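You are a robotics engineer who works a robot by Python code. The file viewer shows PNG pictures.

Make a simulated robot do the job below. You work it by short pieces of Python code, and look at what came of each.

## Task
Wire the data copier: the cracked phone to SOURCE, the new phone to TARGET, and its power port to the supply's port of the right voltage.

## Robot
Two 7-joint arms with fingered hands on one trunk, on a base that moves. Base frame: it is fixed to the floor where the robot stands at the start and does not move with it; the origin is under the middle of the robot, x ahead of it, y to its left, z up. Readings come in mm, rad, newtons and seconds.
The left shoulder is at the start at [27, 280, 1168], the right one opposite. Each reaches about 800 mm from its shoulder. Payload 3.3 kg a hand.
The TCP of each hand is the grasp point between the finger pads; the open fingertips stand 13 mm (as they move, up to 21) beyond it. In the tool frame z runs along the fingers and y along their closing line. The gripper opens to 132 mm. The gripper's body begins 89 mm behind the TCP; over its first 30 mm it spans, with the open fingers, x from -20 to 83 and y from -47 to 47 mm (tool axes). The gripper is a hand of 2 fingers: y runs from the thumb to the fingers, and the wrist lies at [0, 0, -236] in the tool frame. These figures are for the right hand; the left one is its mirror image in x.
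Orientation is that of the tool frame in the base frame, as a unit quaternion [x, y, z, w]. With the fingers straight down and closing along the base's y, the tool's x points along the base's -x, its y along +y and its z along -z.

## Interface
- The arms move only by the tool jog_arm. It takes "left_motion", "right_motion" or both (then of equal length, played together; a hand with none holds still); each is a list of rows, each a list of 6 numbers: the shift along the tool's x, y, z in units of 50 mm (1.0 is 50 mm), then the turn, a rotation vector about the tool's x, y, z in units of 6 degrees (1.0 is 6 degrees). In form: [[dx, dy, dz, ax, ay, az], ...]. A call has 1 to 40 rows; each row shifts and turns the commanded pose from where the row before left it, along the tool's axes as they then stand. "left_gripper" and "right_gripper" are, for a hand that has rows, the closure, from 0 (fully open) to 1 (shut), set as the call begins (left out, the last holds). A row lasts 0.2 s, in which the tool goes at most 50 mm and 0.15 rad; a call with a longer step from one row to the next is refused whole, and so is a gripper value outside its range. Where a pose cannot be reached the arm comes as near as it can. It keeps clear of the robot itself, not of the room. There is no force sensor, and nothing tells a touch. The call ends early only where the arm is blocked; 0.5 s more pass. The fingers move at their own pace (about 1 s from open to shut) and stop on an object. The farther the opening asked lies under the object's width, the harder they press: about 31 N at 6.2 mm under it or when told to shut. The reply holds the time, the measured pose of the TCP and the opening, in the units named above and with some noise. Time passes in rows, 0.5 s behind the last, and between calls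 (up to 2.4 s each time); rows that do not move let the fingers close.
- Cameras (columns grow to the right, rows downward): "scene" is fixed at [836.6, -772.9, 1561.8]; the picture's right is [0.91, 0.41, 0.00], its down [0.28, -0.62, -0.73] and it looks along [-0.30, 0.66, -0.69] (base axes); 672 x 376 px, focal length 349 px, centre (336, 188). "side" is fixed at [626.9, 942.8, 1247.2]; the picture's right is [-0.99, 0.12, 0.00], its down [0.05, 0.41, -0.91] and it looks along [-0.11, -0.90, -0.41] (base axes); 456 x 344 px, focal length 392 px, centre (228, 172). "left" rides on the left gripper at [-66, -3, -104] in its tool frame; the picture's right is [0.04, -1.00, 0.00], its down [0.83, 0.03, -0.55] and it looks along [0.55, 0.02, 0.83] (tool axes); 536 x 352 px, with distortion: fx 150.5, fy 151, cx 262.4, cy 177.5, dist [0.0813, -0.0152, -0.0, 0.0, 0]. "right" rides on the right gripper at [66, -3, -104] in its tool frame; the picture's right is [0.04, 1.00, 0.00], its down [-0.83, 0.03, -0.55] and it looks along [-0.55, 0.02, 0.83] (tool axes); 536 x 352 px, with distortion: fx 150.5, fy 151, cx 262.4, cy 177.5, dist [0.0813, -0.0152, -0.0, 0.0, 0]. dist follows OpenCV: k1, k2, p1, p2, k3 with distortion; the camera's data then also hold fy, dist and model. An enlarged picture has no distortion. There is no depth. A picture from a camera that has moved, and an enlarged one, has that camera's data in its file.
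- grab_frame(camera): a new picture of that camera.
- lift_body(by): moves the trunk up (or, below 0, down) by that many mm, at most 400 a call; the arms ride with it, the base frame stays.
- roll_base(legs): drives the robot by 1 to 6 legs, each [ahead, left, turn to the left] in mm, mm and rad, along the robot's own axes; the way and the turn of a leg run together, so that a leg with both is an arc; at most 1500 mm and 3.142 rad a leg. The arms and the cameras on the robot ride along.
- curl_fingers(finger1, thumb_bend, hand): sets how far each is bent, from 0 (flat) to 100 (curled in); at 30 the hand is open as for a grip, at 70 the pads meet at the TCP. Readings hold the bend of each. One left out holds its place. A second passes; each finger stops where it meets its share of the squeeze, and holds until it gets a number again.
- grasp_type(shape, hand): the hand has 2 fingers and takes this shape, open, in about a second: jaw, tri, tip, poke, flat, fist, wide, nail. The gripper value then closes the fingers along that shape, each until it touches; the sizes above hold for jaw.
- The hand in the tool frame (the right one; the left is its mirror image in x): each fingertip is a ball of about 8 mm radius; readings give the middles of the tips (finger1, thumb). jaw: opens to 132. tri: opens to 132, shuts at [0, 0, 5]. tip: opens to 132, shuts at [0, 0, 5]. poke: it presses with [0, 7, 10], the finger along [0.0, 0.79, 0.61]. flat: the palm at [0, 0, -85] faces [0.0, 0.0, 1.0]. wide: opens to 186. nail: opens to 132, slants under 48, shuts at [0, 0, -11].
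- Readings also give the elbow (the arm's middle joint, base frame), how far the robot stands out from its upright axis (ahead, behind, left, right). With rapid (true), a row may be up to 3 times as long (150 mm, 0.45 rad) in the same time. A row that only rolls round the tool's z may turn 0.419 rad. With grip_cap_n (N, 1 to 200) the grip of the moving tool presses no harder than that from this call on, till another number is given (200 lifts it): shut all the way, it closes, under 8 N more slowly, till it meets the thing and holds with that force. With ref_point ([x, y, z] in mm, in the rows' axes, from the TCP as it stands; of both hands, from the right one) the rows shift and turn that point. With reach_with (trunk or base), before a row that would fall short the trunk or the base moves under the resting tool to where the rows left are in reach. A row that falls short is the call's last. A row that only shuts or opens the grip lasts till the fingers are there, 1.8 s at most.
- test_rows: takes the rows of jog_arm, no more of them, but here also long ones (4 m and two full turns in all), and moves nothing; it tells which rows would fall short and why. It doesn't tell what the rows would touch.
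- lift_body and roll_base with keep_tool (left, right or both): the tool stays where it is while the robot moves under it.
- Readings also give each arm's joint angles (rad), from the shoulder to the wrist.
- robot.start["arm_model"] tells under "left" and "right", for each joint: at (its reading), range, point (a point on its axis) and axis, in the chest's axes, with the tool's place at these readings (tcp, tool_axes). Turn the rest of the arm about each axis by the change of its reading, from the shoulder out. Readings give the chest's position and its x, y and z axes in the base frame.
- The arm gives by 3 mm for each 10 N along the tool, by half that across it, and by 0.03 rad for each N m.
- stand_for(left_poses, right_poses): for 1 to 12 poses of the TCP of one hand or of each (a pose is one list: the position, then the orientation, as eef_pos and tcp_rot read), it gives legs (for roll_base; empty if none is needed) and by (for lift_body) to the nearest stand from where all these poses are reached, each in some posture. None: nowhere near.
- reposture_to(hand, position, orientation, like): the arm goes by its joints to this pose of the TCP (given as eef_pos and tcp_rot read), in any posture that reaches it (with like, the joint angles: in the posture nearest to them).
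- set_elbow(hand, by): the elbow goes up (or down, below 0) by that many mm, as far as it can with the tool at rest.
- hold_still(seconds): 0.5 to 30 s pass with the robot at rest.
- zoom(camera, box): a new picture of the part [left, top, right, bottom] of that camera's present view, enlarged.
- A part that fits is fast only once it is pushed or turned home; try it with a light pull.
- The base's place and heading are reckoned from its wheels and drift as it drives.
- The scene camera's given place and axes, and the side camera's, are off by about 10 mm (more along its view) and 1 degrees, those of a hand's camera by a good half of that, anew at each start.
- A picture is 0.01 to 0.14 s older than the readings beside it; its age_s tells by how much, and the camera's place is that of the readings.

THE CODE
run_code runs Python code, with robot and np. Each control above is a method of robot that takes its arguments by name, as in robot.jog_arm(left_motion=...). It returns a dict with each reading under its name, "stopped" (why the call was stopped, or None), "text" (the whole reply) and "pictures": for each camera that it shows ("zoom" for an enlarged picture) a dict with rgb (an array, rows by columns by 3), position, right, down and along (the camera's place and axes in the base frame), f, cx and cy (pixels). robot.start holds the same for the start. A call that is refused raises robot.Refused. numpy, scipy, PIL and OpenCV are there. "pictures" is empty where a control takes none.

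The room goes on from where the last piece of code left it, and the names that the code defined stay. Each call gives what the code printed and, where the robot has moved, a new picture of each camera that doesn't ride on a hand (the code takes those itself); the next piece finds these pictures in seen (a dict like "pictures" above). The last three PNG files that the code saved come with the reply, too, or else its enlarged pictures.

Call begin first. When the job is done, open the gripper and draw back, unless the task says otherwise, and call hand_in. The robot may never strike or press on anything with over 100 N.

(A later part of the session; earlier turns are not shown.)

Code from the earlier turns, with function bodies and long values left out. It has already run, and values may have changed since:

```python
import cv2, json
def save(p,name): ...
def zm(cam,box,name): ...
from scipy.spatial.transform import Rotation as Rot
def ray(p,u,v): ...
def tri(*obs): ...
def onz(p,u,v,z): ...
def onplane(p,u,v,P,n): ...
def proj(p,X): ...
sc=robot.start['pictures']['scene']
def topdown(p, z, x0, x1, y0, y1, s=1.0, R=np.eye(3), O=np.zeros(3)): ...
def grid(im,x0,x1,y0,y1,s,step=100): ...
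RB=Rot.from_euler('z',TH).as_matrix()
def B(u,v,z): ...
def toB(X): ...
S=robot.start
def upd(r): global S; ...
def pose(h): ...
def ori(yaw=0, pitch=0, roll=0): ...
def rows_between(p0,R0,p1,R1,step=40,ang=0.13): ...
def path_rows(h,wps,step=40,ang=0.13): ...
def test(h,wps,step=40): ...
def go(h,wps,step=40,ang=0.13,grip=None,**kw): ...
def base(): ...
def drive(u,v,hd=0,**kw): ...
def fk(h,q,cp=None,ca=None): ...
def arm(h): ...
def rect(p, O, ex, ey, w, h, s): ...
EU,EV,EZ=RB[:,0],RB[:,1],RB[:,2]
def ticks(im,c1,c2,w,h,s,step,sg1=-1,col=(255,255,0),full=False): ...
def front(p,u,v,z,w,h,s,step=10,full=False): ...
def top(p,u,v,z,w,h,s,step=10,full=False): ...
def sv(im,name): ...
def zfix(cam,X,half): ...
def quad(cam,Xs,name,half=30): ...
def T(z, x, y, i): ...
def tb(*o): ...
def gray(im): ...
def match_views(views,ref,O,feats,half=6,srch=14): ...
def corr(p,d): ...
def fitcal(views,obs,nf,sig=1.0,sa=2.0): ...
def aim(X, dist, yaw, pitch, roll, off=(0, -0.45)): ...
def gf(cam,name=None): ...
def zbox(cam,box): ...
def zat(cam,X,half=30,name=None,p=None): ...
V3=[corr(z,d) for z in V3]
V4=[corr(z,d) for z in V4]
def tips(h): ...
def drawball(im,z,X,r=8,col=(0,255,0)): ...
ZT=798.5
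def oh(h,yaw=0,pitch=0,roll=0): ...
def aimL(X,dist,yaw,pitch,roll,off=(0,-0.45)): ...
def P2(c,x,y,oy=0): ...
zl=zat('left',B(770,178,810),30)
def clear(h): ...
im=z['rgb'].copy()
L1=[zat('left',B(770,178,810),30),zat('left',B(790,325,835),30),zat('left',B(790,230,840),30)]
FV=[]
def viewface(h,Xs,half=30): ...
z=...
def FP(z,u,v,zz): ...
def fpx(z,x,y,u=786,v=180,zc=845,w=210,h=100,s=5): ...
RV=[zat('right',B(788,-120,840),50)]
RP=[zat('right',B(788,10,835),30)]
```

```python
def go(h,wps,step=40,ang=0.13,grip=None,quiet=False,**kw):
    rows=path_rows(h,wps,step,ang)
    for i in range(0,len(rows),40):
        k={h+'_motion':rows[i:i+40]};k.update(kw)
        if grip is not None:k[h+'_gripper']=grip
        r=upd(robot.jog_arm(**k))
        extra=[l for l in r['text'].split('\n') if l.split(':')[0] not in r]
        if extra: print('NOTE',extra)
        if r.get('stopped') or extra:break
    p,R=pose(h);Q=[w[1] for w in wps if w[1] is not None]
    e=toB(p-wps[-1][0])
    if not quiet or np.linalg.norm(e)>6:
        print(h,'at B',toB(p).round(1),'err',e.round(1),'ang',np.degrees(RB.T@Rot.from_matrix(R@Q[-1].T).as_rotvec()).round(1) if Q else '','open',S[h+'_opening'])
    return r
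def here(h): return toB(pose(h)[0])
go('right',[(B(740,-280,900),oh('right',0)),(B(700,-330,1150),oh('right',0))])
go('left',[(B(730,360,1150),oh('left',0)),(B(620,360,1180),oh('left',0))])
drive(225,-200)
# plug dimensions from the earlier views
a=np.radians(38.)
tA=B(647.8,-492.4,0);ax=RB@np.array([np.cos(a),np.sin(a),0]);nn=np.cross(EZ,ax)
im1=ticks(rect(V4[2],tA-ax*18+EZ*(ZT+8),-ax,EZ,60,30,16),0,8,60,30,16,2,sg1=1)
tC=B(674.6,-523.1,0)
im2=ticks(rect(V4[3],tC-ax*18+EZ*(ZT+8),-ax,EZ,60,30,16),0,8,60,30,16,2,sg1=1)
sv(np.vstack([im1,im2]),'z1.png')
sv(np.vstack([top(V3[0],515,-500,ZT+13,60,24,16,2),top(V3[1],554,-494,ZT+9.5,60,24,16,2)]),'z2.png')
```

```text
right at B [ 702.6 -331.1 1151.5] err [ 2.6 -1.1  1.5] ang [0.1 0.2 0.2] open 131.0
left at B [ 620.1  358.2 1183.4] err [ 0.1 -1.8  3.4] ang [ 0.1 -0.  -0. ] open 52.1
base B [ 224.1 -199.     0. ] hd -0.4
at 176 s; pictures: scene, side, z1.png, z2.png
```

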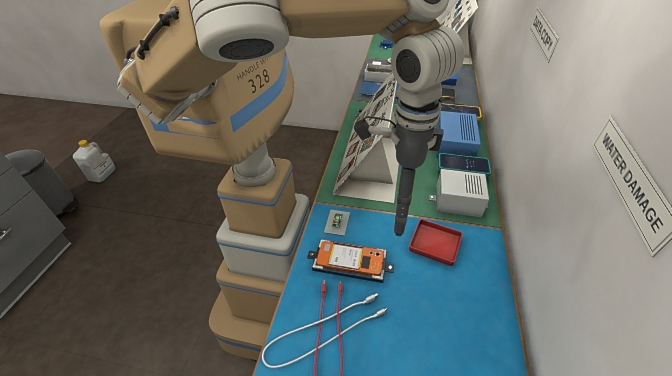

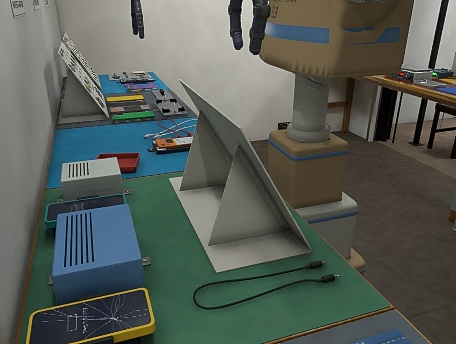

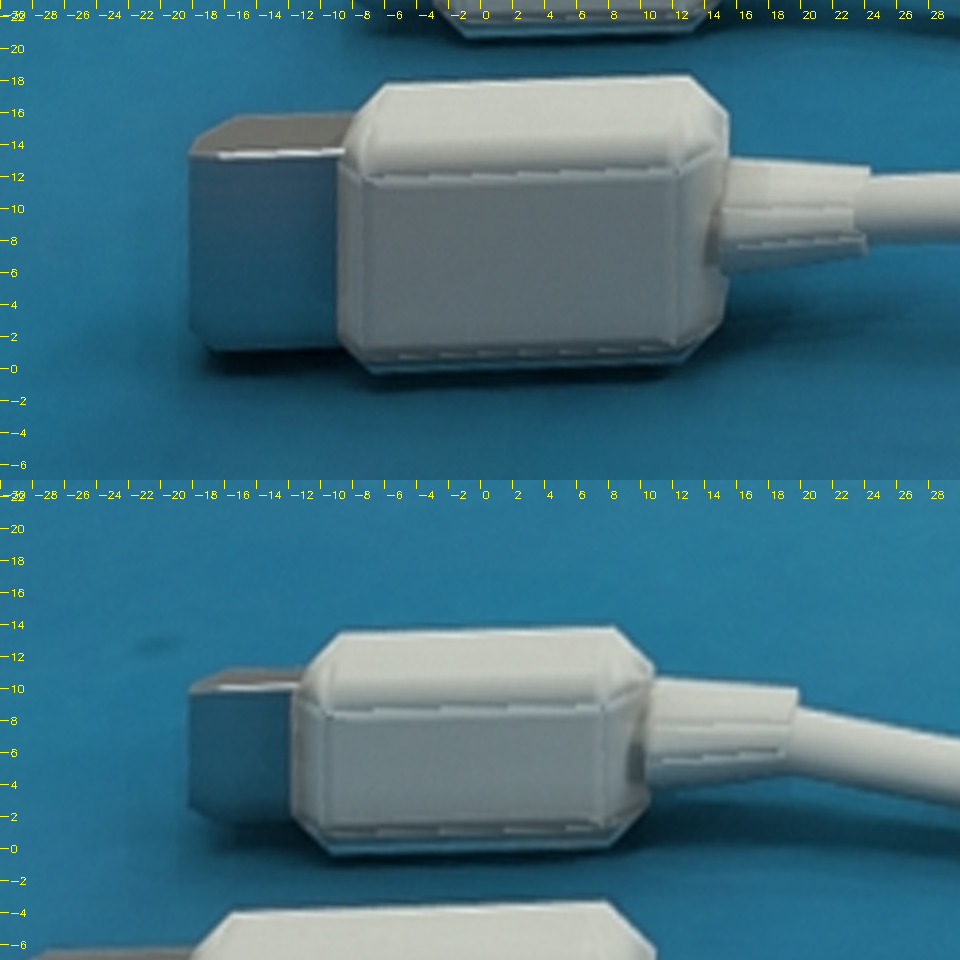

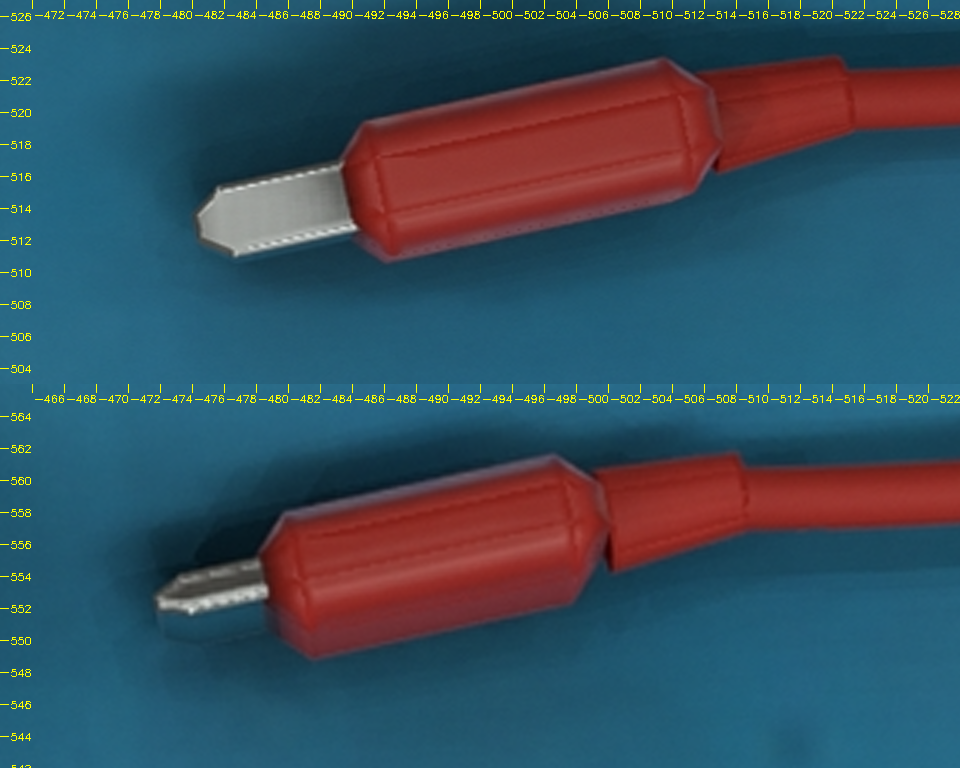

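```python
def gval(mm): return float(np.clip(1-mm/132,0,1))
w=[(B(600,-490,1000),oh('right',40)),(B(555,-490,850),oh('right',102))]
print(test('right',w))
go('right',w,grip=gval(40));upd(robot.hold_still(seconds=1));arm('right')
def look_top(h,u,v,z,name='z1.png',w=70,hh=56,s=14,half=30):
    zz=zat(h,B(u,v,z),half);im=top(zz,u,v,z,w,hh,s,5)
    m=toB(np.mean(tips(h),0));x=int((v-m[1]+w/2)*s);y=int((u-m[0]+hh/2)*s)
    cv2.drawMarker(im,(x,y),(0,255,0),cv2.MARKER_CROSS,20,1)
    sv(im,name)
    def f(x,y): return np.array([u+hh/2-(y+0.5)/s,v+w/2-(x+0.5)/s])
    return zz,f
zz,f=look_top('right',555,-490,ZT+10)
```

```text
every row is in reach
right fingertips at the last pose, as now bent (base frame): [[581.0, -391.0, 845.0], [716.0, -330.0, 845.0]]
right at B [ 557.2 -489.1  848.3] err [ 2.2  0.9 -1.7] ang [-0.1  0.1  0.2] open 39.8
right q [1.569, 0.653, -2.204, 1.854, -0.953, -0.176, -0.637] elbow [ 490. -638. 1275.] j5 [ 564. -494. 1157.] wrist [ 553. -489. 1087.] chest [ 231. -198. 1292.]
at 181 s; pictures: scene, side, z1.png
```

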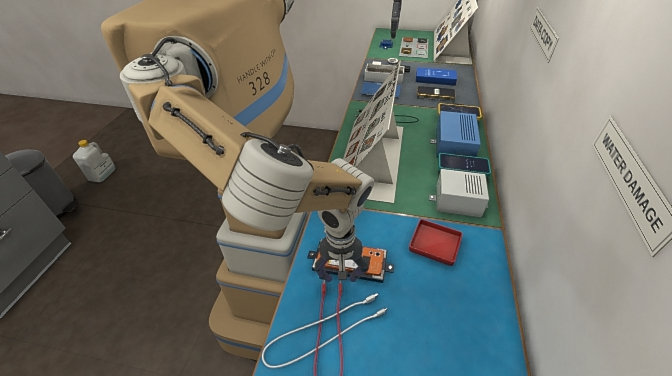

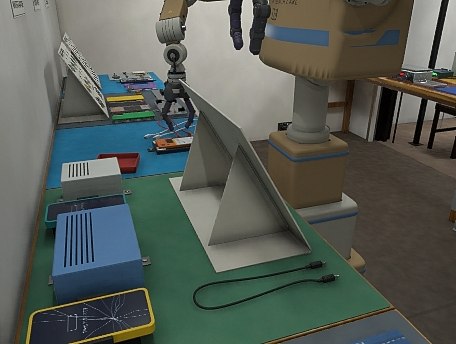

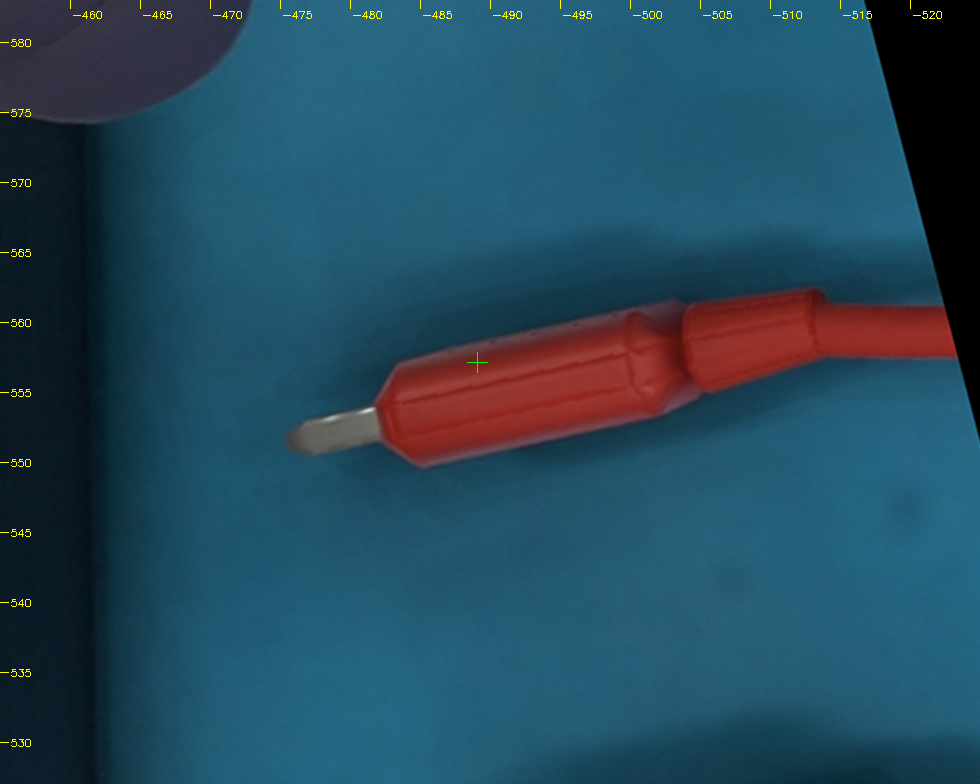

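```python
def rel(h,du=0,dv=0,dz=0,step=40,**kw):
    P,R=pose(h);return go(h,[(P+B(du,dv,dz),R)],step=step,**kw)
def grip(h,g,cap=None,wait=0.6):
    k={h+'_motion':[[0]*6],h+'_gripper':g}
    if cap:k['grip_cap_n']=cap
    upd(robot.jog_arm(**k))
    if wait:upd(robot.hold_still(seconds=wait))
    print(h,'open',S[h+'_opening'],S[h+'_fingertips'])
def peek(h,name='z1.png',half=30,sc=2):
    z=zat(h,pose(h)[0]+pose(h)[1]@[0,0,5],half);sv(cv2.resize(z['rgb'][::-1,::-1],None,fx=sc,fy=sc,interpolation=cv2.INTER_CUBIC),name);return z
go('right',[(B(555.3,-493.5,835),oh('right',102))],grip=gval(20));upd(robot.hold_still(seconds=1))
go('right',[(B(555.3,-493.5,813),oh('right',102))],step=8)
peek('right','z1.png')
grip('right',1,cap=15)
rel('right',dz=30,step=8);print(S['right_opening'],S['right_fingertips'])
z=peek('right','z2.png')
z=zat('scene',pose('right')[0],30,'z3.png')
```

```text
right at B [ 554.8 -493.8  835.8] err [-0.5 -0.3  0.8] ang [-0.  -0.2  0.1] open 24.0
right at B [ 556.2 -494.1  814.3] err [ 0.9 -0.6  1.3] ang [-0.  -0.2  0.1] open 19.1
right open 5.6 [[1.4, 8.1, 3.8], [-0.4, -9.3, 4.2]]
right at B [ 555.1 -493.5  843.2] err [ 0.8 -1.3 -0.9] ang [-0.1  0.4 -0.1] open 5.5
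5.5 [[1.4, 8.1, 3.8], [-0.4, -9.3, 4.2]]
at 186 s; pictures: scene, side, z1.png, z2.png, z3.png
```

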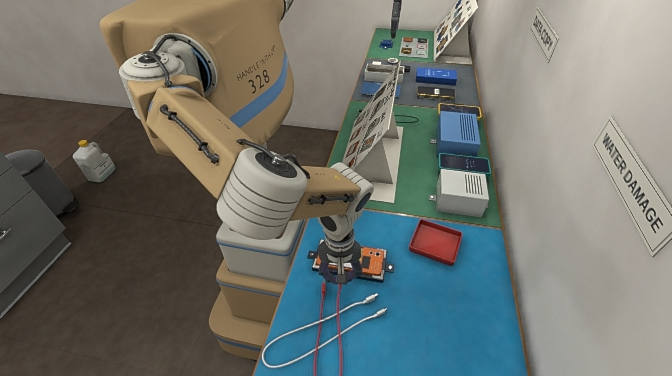

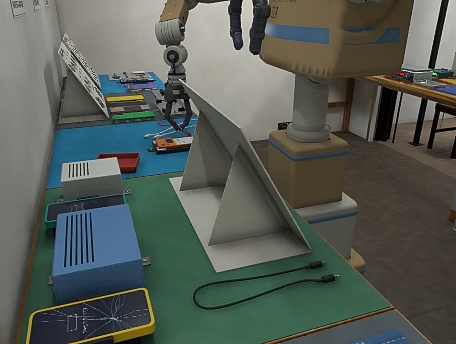

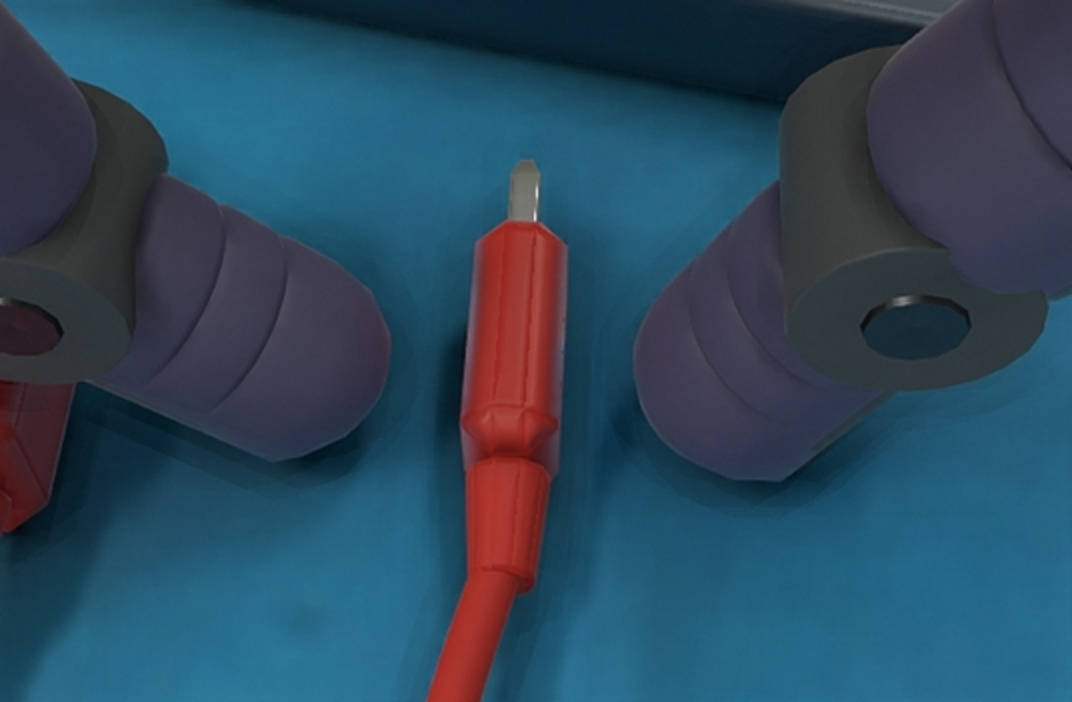

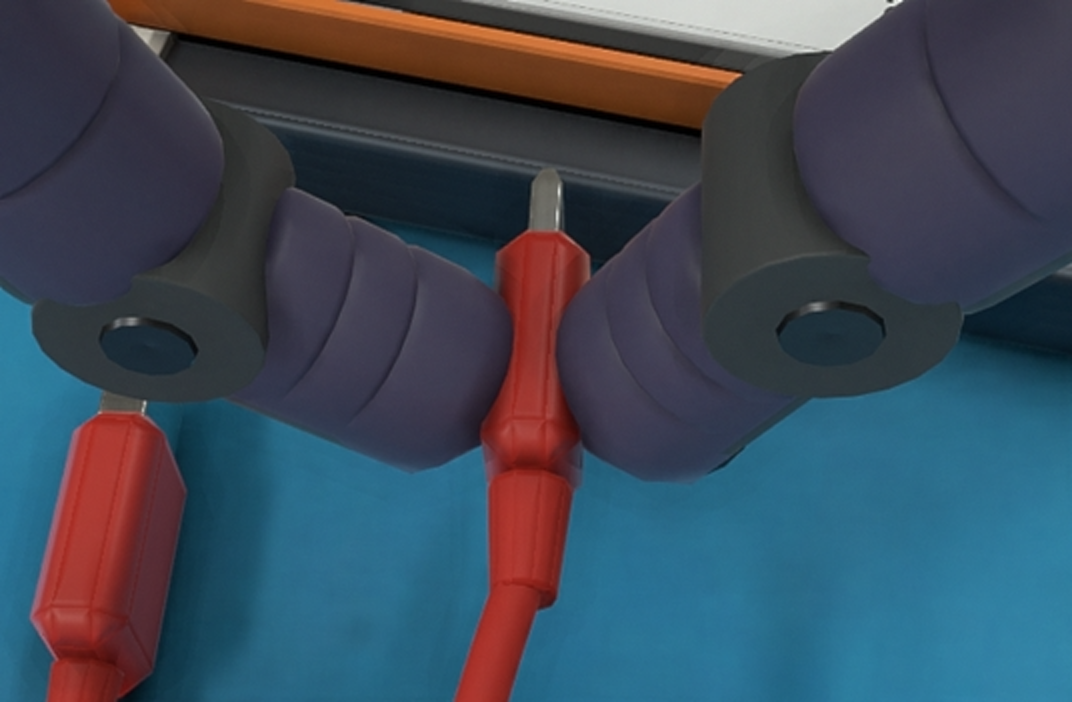

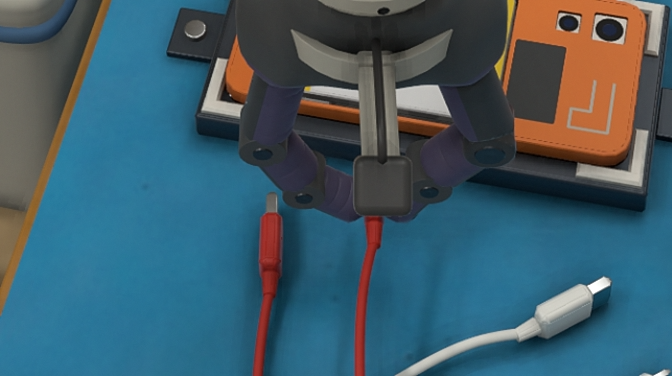

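```python
go('right',[(B(580,-560,960),oh('right',90)),(B(600,-620,1100),oh('right',60))],step=20);arm('right')
zm('scene',[200,160,500,376],'z1.png');z=peek('right','z2.png',sc=1)
```

```text
right at B [ 599.5 -623.3 1100.4] err [-0.5 -3.3  0.4] ang [ 0.3 -0.2 -0.1] open 5.5
right q [2.353, 0.901, -2.321, 1.726, -1.393, 0.431, -0.358] elbow [ 399. -693. 1422.] j5 [ 575. -600. 1404.] wrist [ 594. -623. 1340.] chest [ 230. -197. 1297.]
at 190 s; pictures: scene, side, z1.png, z2.png
```

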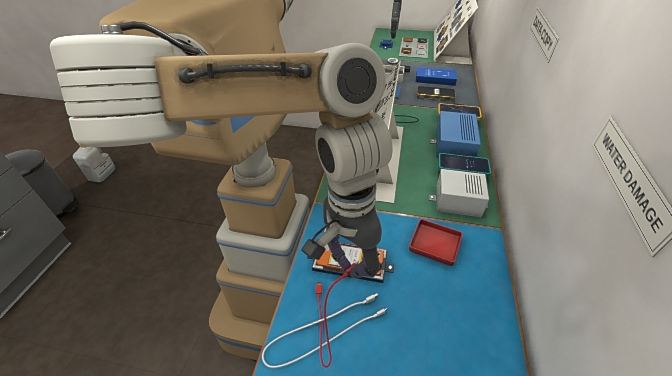

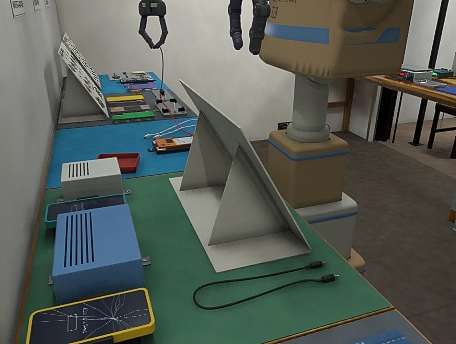

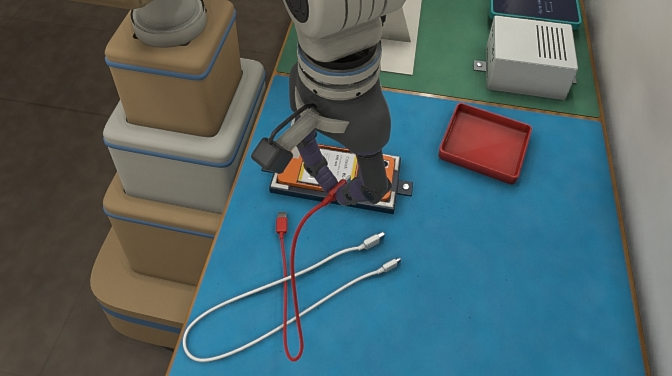

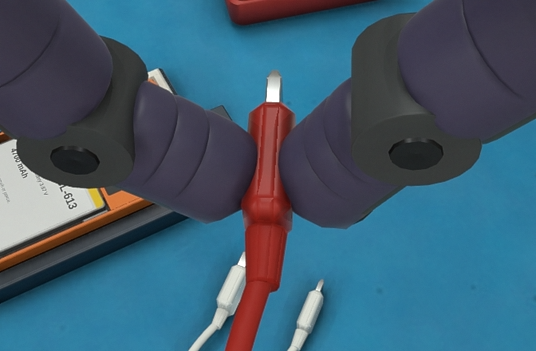

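```python
upd(robot.lift_body(by=150));print(here('right'))
zm('scene',[230,230,450,376],'z1.png')
rel('right',dz=60,dv=-10,step=10);arm('right')
zm('scene',[230,230,450,376],'z2.png')
```

```text
[ 601.257 -621.246 1248.8  ]
right at B [ 600.1 -631.6 1311.1] err [-1.1 -0.4  2.3] ang [ 0.1 -0.2  0.1] open 5.5
right q [2.492, 0.819, -2.386, 1.613, -1.484, 0.574, -0.476] elbow [ 388. -678. 1606.] j5 [ 573. -600. 1609.] wrist [ 594. -632. 1549.] chest [ 229. -199. 1448.]
at 196 s; pictures: scene, side, z1.png, z2.png
```

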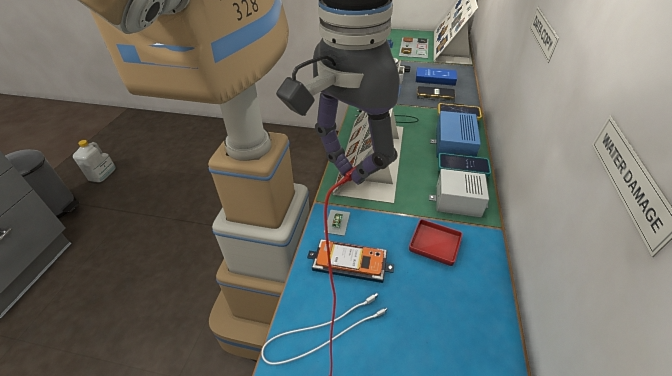

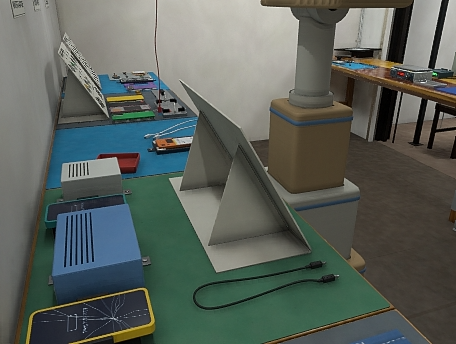

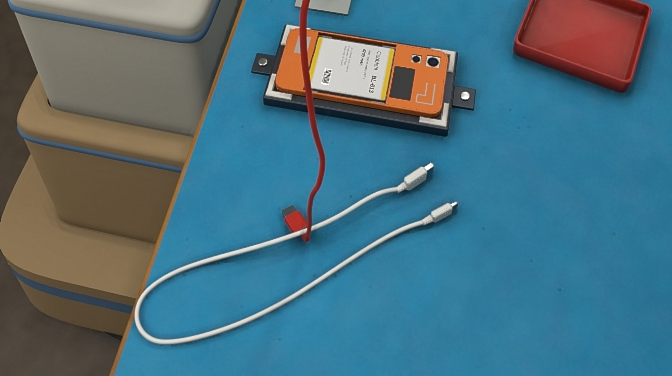

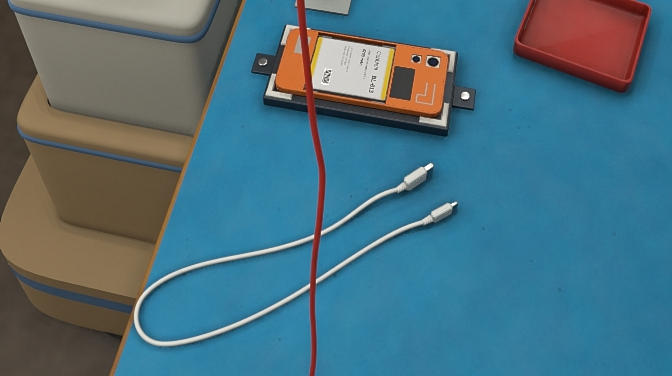

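```python
w=[(B(660,-590,1360),oh('right',40)),(B(700,-540,1400),oh('right',20))]
print(test('right',w))
go('right',w,step=12);arm('right');upd(robot.hold_still(seconds=2))
p=gf('right');sv(cv2.resize(p['rgb'][::-1,::-1],None,fx=2,fy=2,interpolation=cv2.INTER_CUBIC),'r.png')
zm('side',[90,0,250,150],'z1.png')
```

```text
right hand would fall short: row 4, 5, 6 (row 4: joint 3, 5 at its end (1 is at the shoulder); short by 7.0 mm and 0.035 rad; no clear posture reaches the last pose from here; it does with the base 100.0 mm ahead and 0.0 to the left; it does with the tool turned by [-0.227, -0.14, 0.0] rad about the base axes; with reach_with the robot looks for a place from which the rows are in reach)
right fingertips at the last pose, as now bent (base frame): [[794.0, -372.0, 1394.0], [804.0, -387.0, 1394.0]]
right at B [ 671.1 -575.  1368.1] err [-28.9 -35.  -31.9] ang [-0.2 -0.1 14.4] open 5.5
right q [2.412, 0.361, -2.559, 1.117, -1.452, 0.934, -0.192] elbow [ 447. -566. 1640.] j5 [ 641. -521. 1650.] wrist [ 664. -573. 1608.] chest [ 229. -198. 1447.]
at 203 s; pictures: scene, side, r.png, z1.png
```

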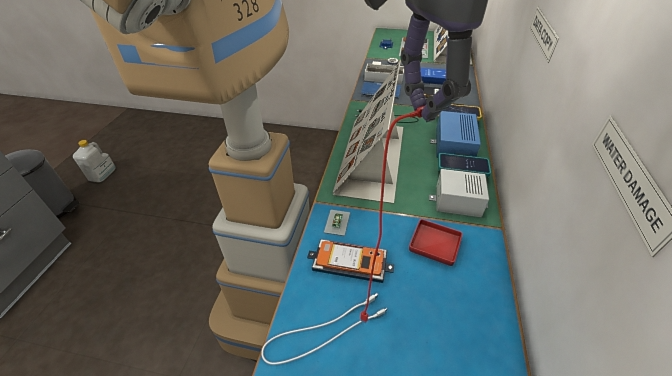

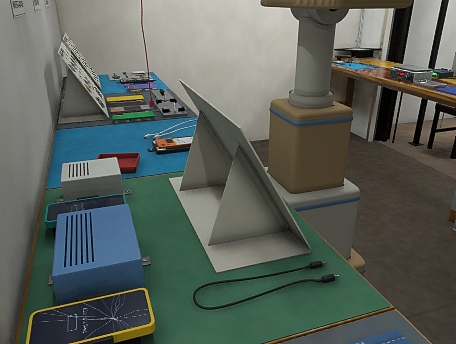

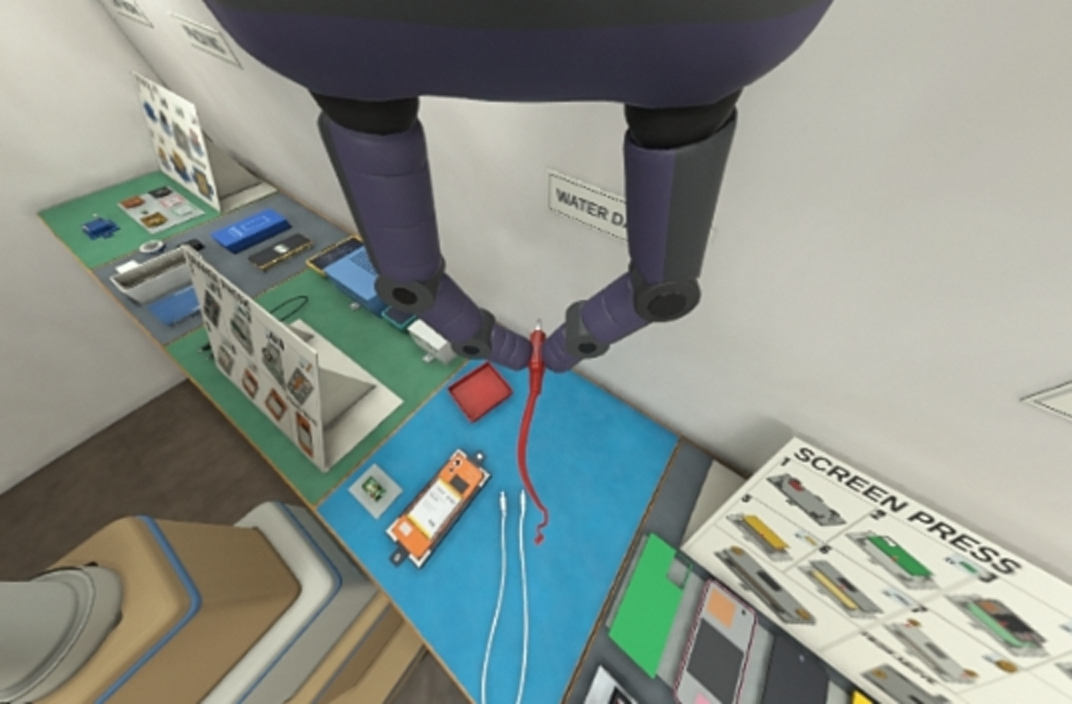

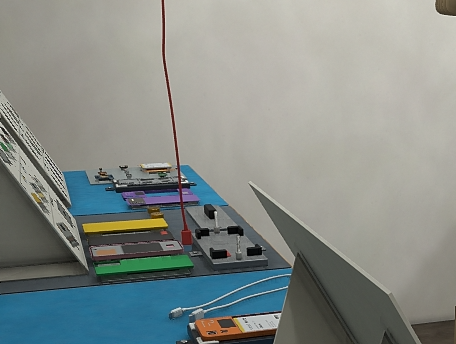

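```python
zs=zbox('side',[90,0,250,150])
X=tb((sc,365,319),(zs,187,250),(p,535-269.3,351-270))
w=[(B(745,-520,1385),oh('right',35,35))]
t=test('right',w);print(t)
if t.startswith('every'):
    go('right',w,step=8,ang=0.05);arm('right');upd(robot.hold_still(seconds=3))
zs=zm('side',[90,0,250,150],'z1.png')
p=gf('right');sv(cv2.resize(p['rgb'],None,fx=2,fy=2,interpolation=cv2.INTER_CUBIC),'r.png')
print(here('left'))
```

```text
[ 628.3 -597.9  876.2] [14.1, 9.3, 8.0]
every row is in reach
right fingertips at the last pose, as now bent (base frame): [[833.0, -342.0, 1383.0], [846.0, -355.0, 1383.0]]
right at B [ 744.2 -521.6 1385. ] err [-0.8 -1.6  0. ] ang [ 0.1 -0.  -0.3] open 5.5
right q [2.398, 0.848, -2.138, 1.543, -1.007, 0.463, 0.23] elbow [ 397. -682. 1592.] j5 [ 575. -598. 1628.] wrist [ 627. -599. 1581.] chest [ 229. -199. 1446.]
[ 584.878  193.648 1331.5  ]
at 211 s; pictures: scene, side, z1.png, r.png
```

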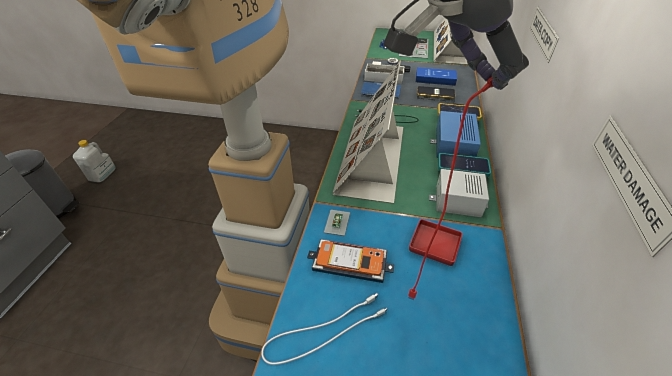

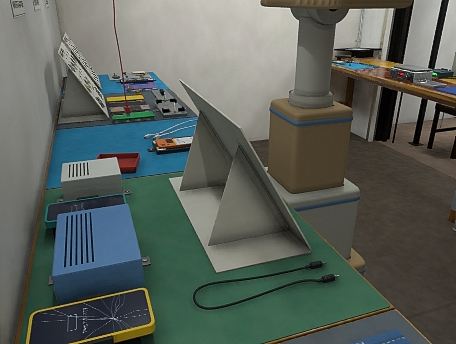

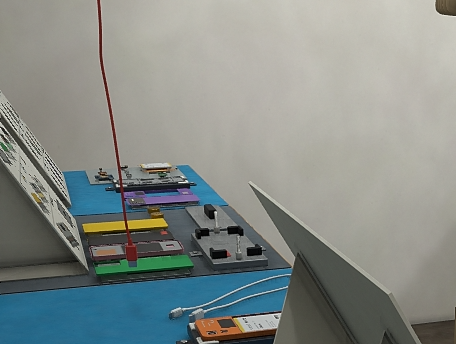

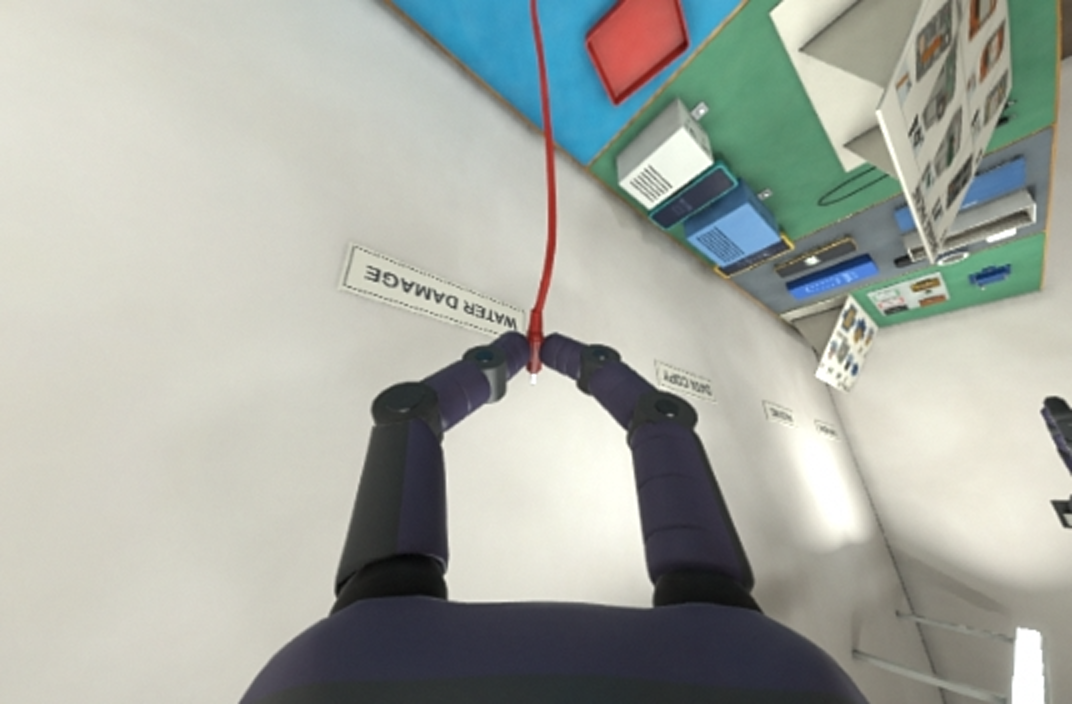

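```python
rel('right',du=-15,step=8)
drive(243,70);upd(robot.hold_still(seconds=2));print(here('right'),here('left'))
w=[(B(745,-100,1385),oh('right',45,35)),(B(745,150,1370),oh('right',60,45))]
print(test('right',w))
zm('side',[40,0,300,260],'z1.png')
```

```text
right at B [ 727.4 -519.9 1386.2] err [-1.6  1.6  1.2] ang [-0.  -0.   0.1] open 5.5
base B [243.7  72.6   0. ] hd 0.1
[ 747.416 -249.448 1385.6  ] [ 603.106  464.073 1334.5  ]
every row is in reach
right fingertips at the last pose, as now bent (base frame): [[689.0, 311.0, 1367.0], [707.0, 306.0, 1367.0]]
at 217 s; pictures: scene, side, z1.png
```

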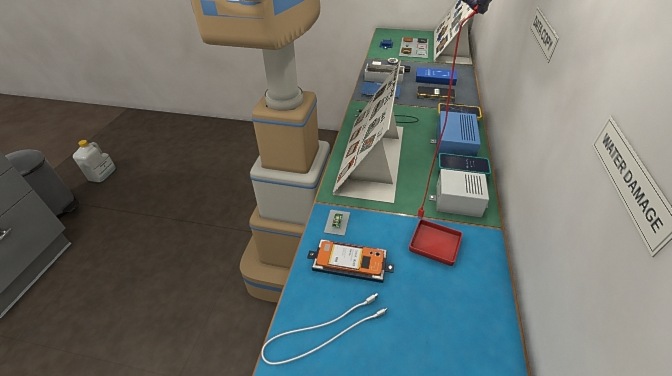

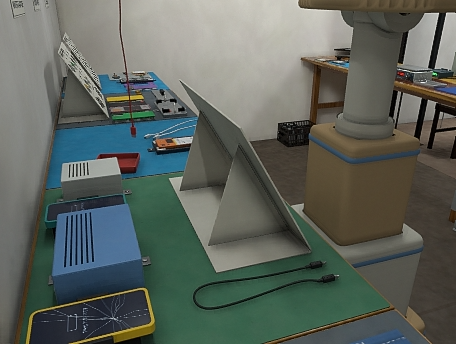

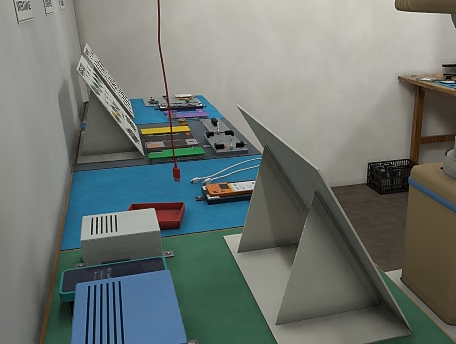

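```python
w=[(B(745,-100,1385),oh('right',45,35)),(B(745,230,1370),oh('right',60,45))]
t=test('right',w);print(t)
go('right',w,step=12,ang=0.05);arm('right');upd(robot.hold_still(seconds=3))
zs=zm('side',[60,140,260,290],'z1.png');zc=zm('scene',[370,90,500,200],'z2.png')
```

```text
every row is in reach
right fingertips at the last pose, as now bent (base frame): [[672.0, 389.0, 1366.0], [690.0, 384.0, 1366.0]]
right at B [ 745.2  231.1 1368.8] err [ 0.2  1.1 -1.2] ang [ 0.1 -0.2  0. ] open 5.6
right q [2.068, -0.169, -1.838, 1.101, -0.674, 0.291, 0.546] elbow [ 516. -127. 1575.] j5 [ 613.   47. 1578.] wrist [ 656.   87. 1537.] chest [ 249.   77. 1445.]
at 232 s; pictures: scene, side, z1.png, z2.png
```

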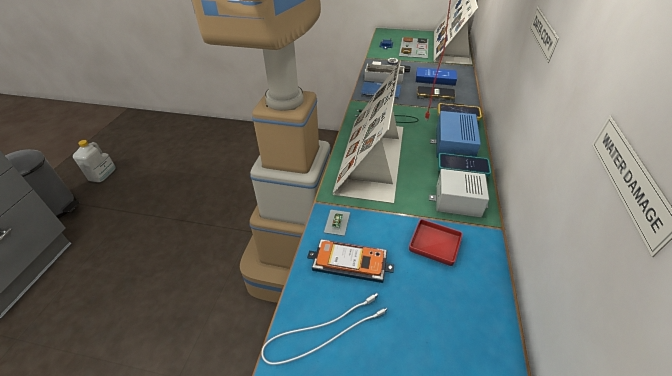

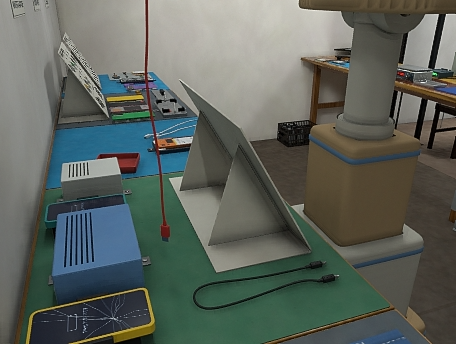

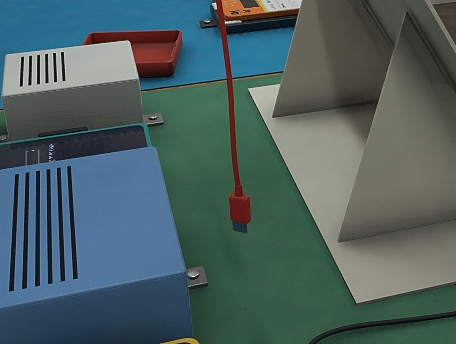

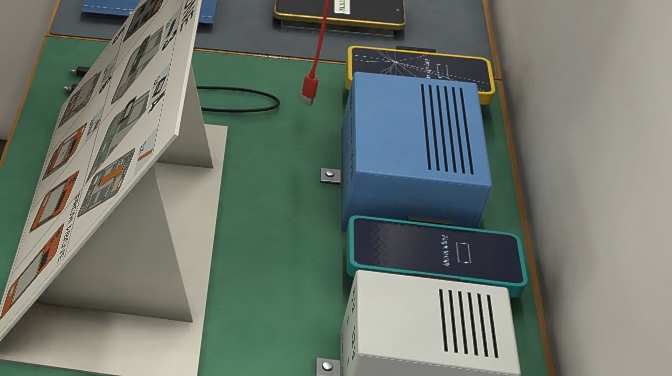

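```python
X=tb((zs,240,232),(zc,306,105))
upd(robot.lift_body(by=-62));print(here('right'))
zs=zm('side',[60,140,260,290],'z1.png')
go('right',[(B(742,170,1285),oh('right',55,40)),(B(742,90,1225),oh('right',40,30))],step=8,ang=0.05)
zs=zm('side',[60,140,260,290],'z2.png')
```

```text
[739.6 219.7 861.9] [9.8, 9.8]
[ 744.521  231.099 1307.3  ]
right at B [ 740.7   89.7 1224.4] err [-1.3 -0.3 -0.6] ang [-0.1  0.  -0.1] open 5.6
at 239 s; pictures: scene, side, z1.png, z2.png
```

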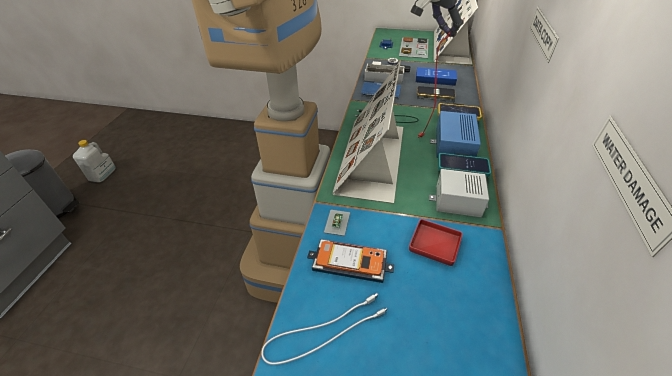

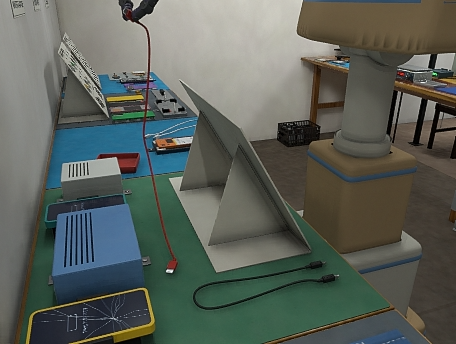

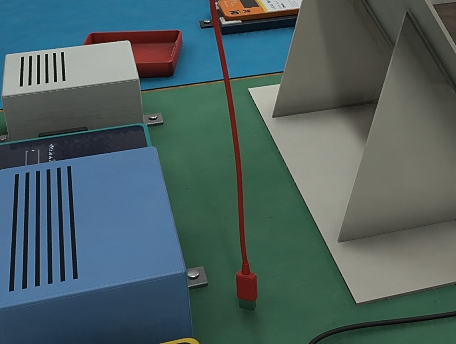

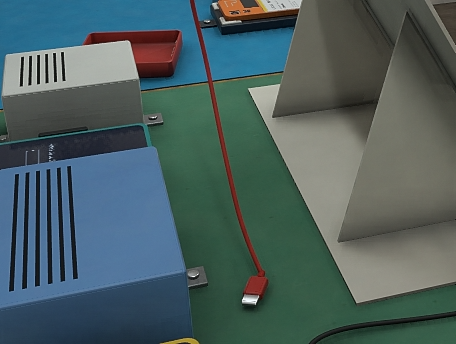

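```python
go('right',[(B(742,20,1200),oh('right',25,20))],step=10,ang=0.05)
upd(robot.lift_body(by=-86));print(here('right'),here('left'))
w=[(B(742,-70,1050),oh('right',0,3)),(B(738,-130,900),oh('right',0,0))]
t=test('right',w);print(t)
if t.startswith('every'):
    go('right',w,step=12,ang=0.05);arm('right');clear('right')
zs=zm('side',[60,140,260,290],'z1.png');zc=zm('scene',[350,100,500,230],'z2.png')
```

```text
right at B [ 741.4   20.5 1200.1] err [-0.6  0.5  0.1] ang [ 0.1  0.1 -0.1] open 5.6
[ 742.803   20.429 1114.7  ] [ 601.663  466.844 1185.5  ]
every row is in reach
right fingertips at the last pose, as now bent (base frame): [[747.0, 38.0, 896.0], [751.0, 20.0, 896.0]]
right at B [ 737.7 -130.2  899.1] err [-0.3 -0.2 -0.9] ang [ 0.1 -0.  -0.2] open 5.6
right q [1.553, 0.098, -2.124, 0.855, -1.112, 0.333, 0.845] elbow [ 557. -211. 1279.] j5 [ 717. -115. 1206.] wrist [ 735. -130. 1139.] chest [ 251.   74. 1300.]
 card clearance upper,fore,j5,wrist,hand [223, 167, 137, 118, 94] cam 24
at 249 s; pictures: scene, side, z1.png, z2.png
```

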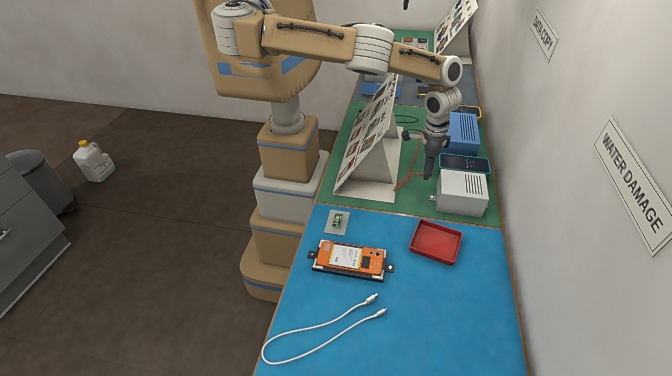

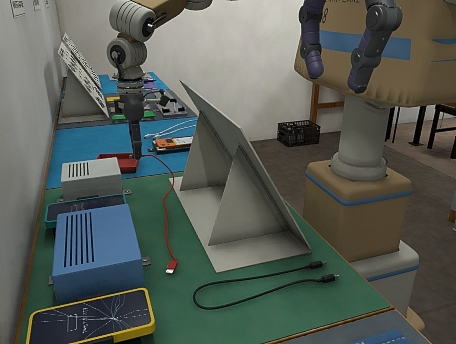

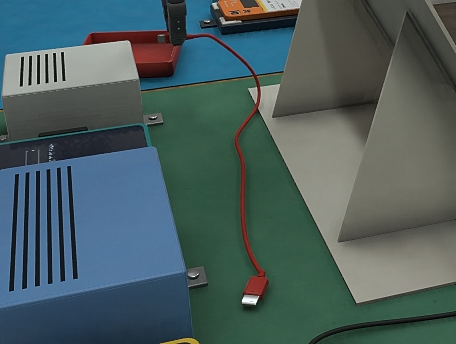

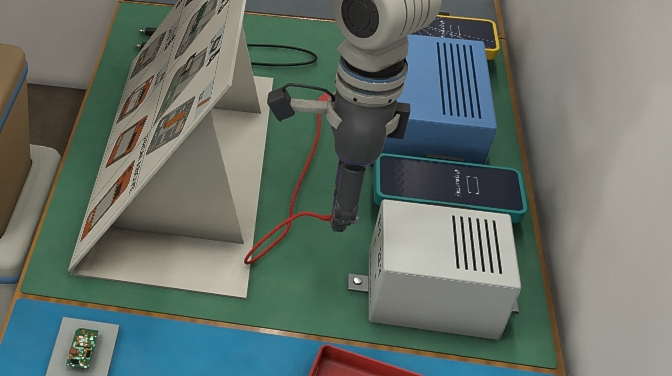

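```python
w=[(B(728,-110,870),oh('right',0,0,25)),(B(725,-85,845),oh('right',0,0,45))]
t=test('right',w);print(t)
if t.startswith('every'):
    go('right',w[:1],step=10,ang=0.06);arm('right');clear('right')
    go('right',w[1:],step=10,ang=0.06);arm('right');clear('right')
zs=zm('side',[100,130,200,205],'z1.png');zc=zm('scene',[370,150,470,230],'z2.png');z=peek('right','z3.png',half=45)
```

```text
every row is in reach
right fingertips at the last pose, as now bent (base frame): [[725.0, 79.0, 848.0], [728.0, 67.0, 835.0]]
right at B [ 727.9 -112.   870.4] err [-0.1 -2.   0.4] ang [-0.3 -0.1  0.5] open 5.6
right q [1.396, 0.377, -1.944, 0.951, -0.833, 0.449, 0.7] elbow [ 539. -291. 1238.] j5 [ 704. -217. 1154.] wrist [ 724. -211. 1086.] chest [ 250.   72. 1298.]
 card clearance upper,fore,j5,wrist,hand [223, 129, 115, 103, 79] cam 7
right at B [724.7 -82.6 844.1] err [-0.3  2.4 -0.9] ang [0.1 0.1 0.1] open 5.6
right q [1.18, 0.335, -1.895, 0.625, -0.586, 0.827, 0.588] elbow [ 523. -278. 1181.] j5 [ 692. -254. 1078.] wrist [ 721. -251. 1013.] chest [ 250.   72. 1298.]
 card clearance upper,fore,j5,wrist,hand [183, 102, 112, 99, 73] cam 2
at 252 s; pictures: scene, side, z1.png, z2.png, z3.png
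```

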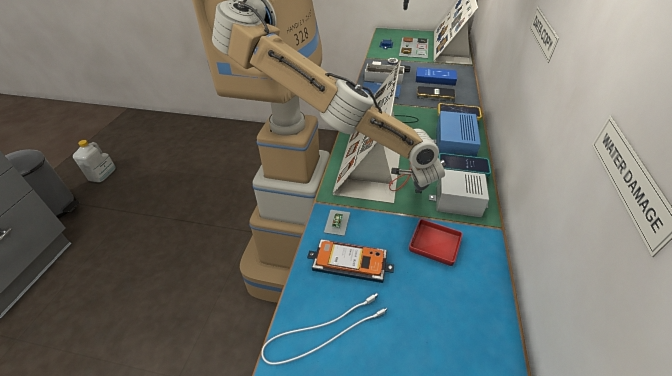

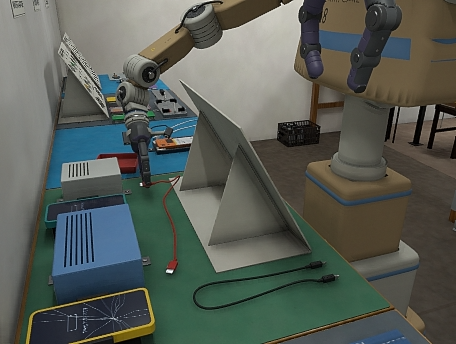

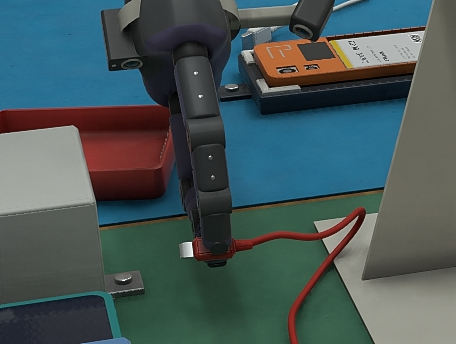

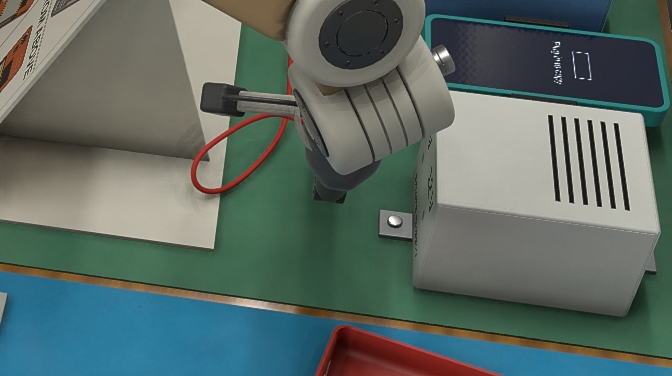

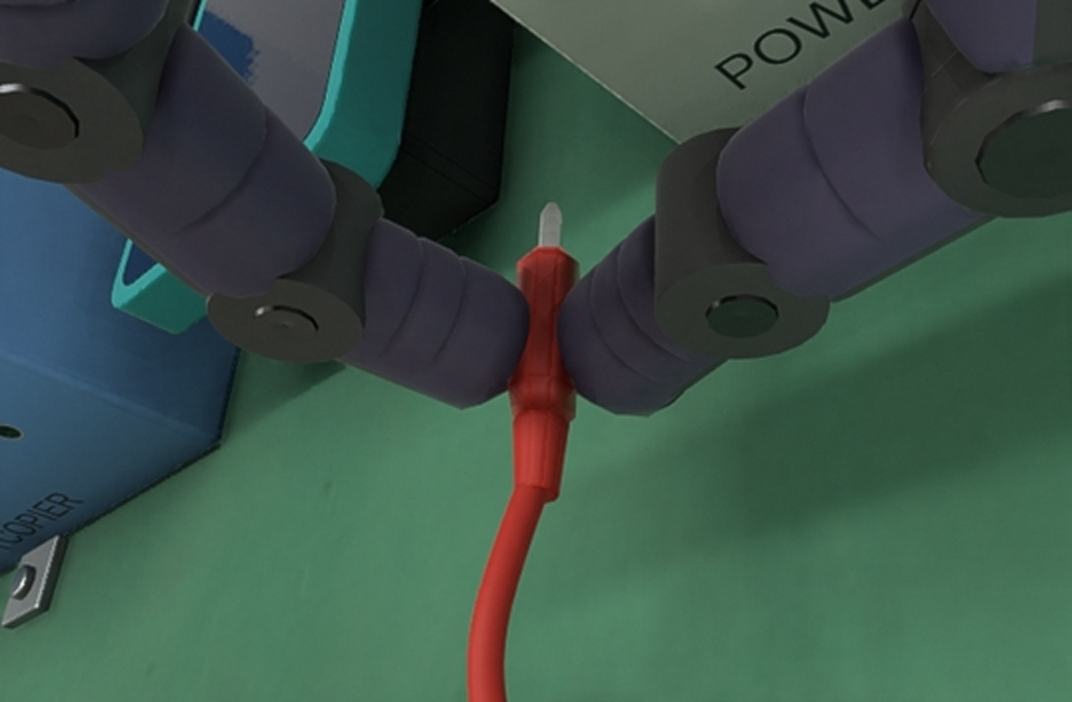

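```python
rel('right',du=8,dz=-19,step=6)
grip('right',gval(17))
z=peek('right','z1.png',half=45,sc=1)
rel('right',dv=-25,dz=3,step=6);rel('right',dv=-15,dz=30,step=10)
zs=zm('side',[100,150,200,225],'z2.png');z=peek('right','z3.png',half=60)
```

```text
right at B [733.5 -83.5 825.9] err [ 0.7 -0.9  0.8] ang [-0.   0.1 -0.5] open 5.6
right open 17.9 [[0.0, 16.1, 5.5], [0.2, -16.7, 3.5]]
right at B [ 732.5 -107.7  830.6] err [-1.   1.   2.1] ang [0.  0.1 0.6] open 17.9
right at B [ 733.3 -124.4  858.4] err [ 0.9 -1.7 -2.2] ang [0. 0. 0.] open 17.9
at 260 s; pictures: scene, side, z1.png, z2.png, z3.png
```

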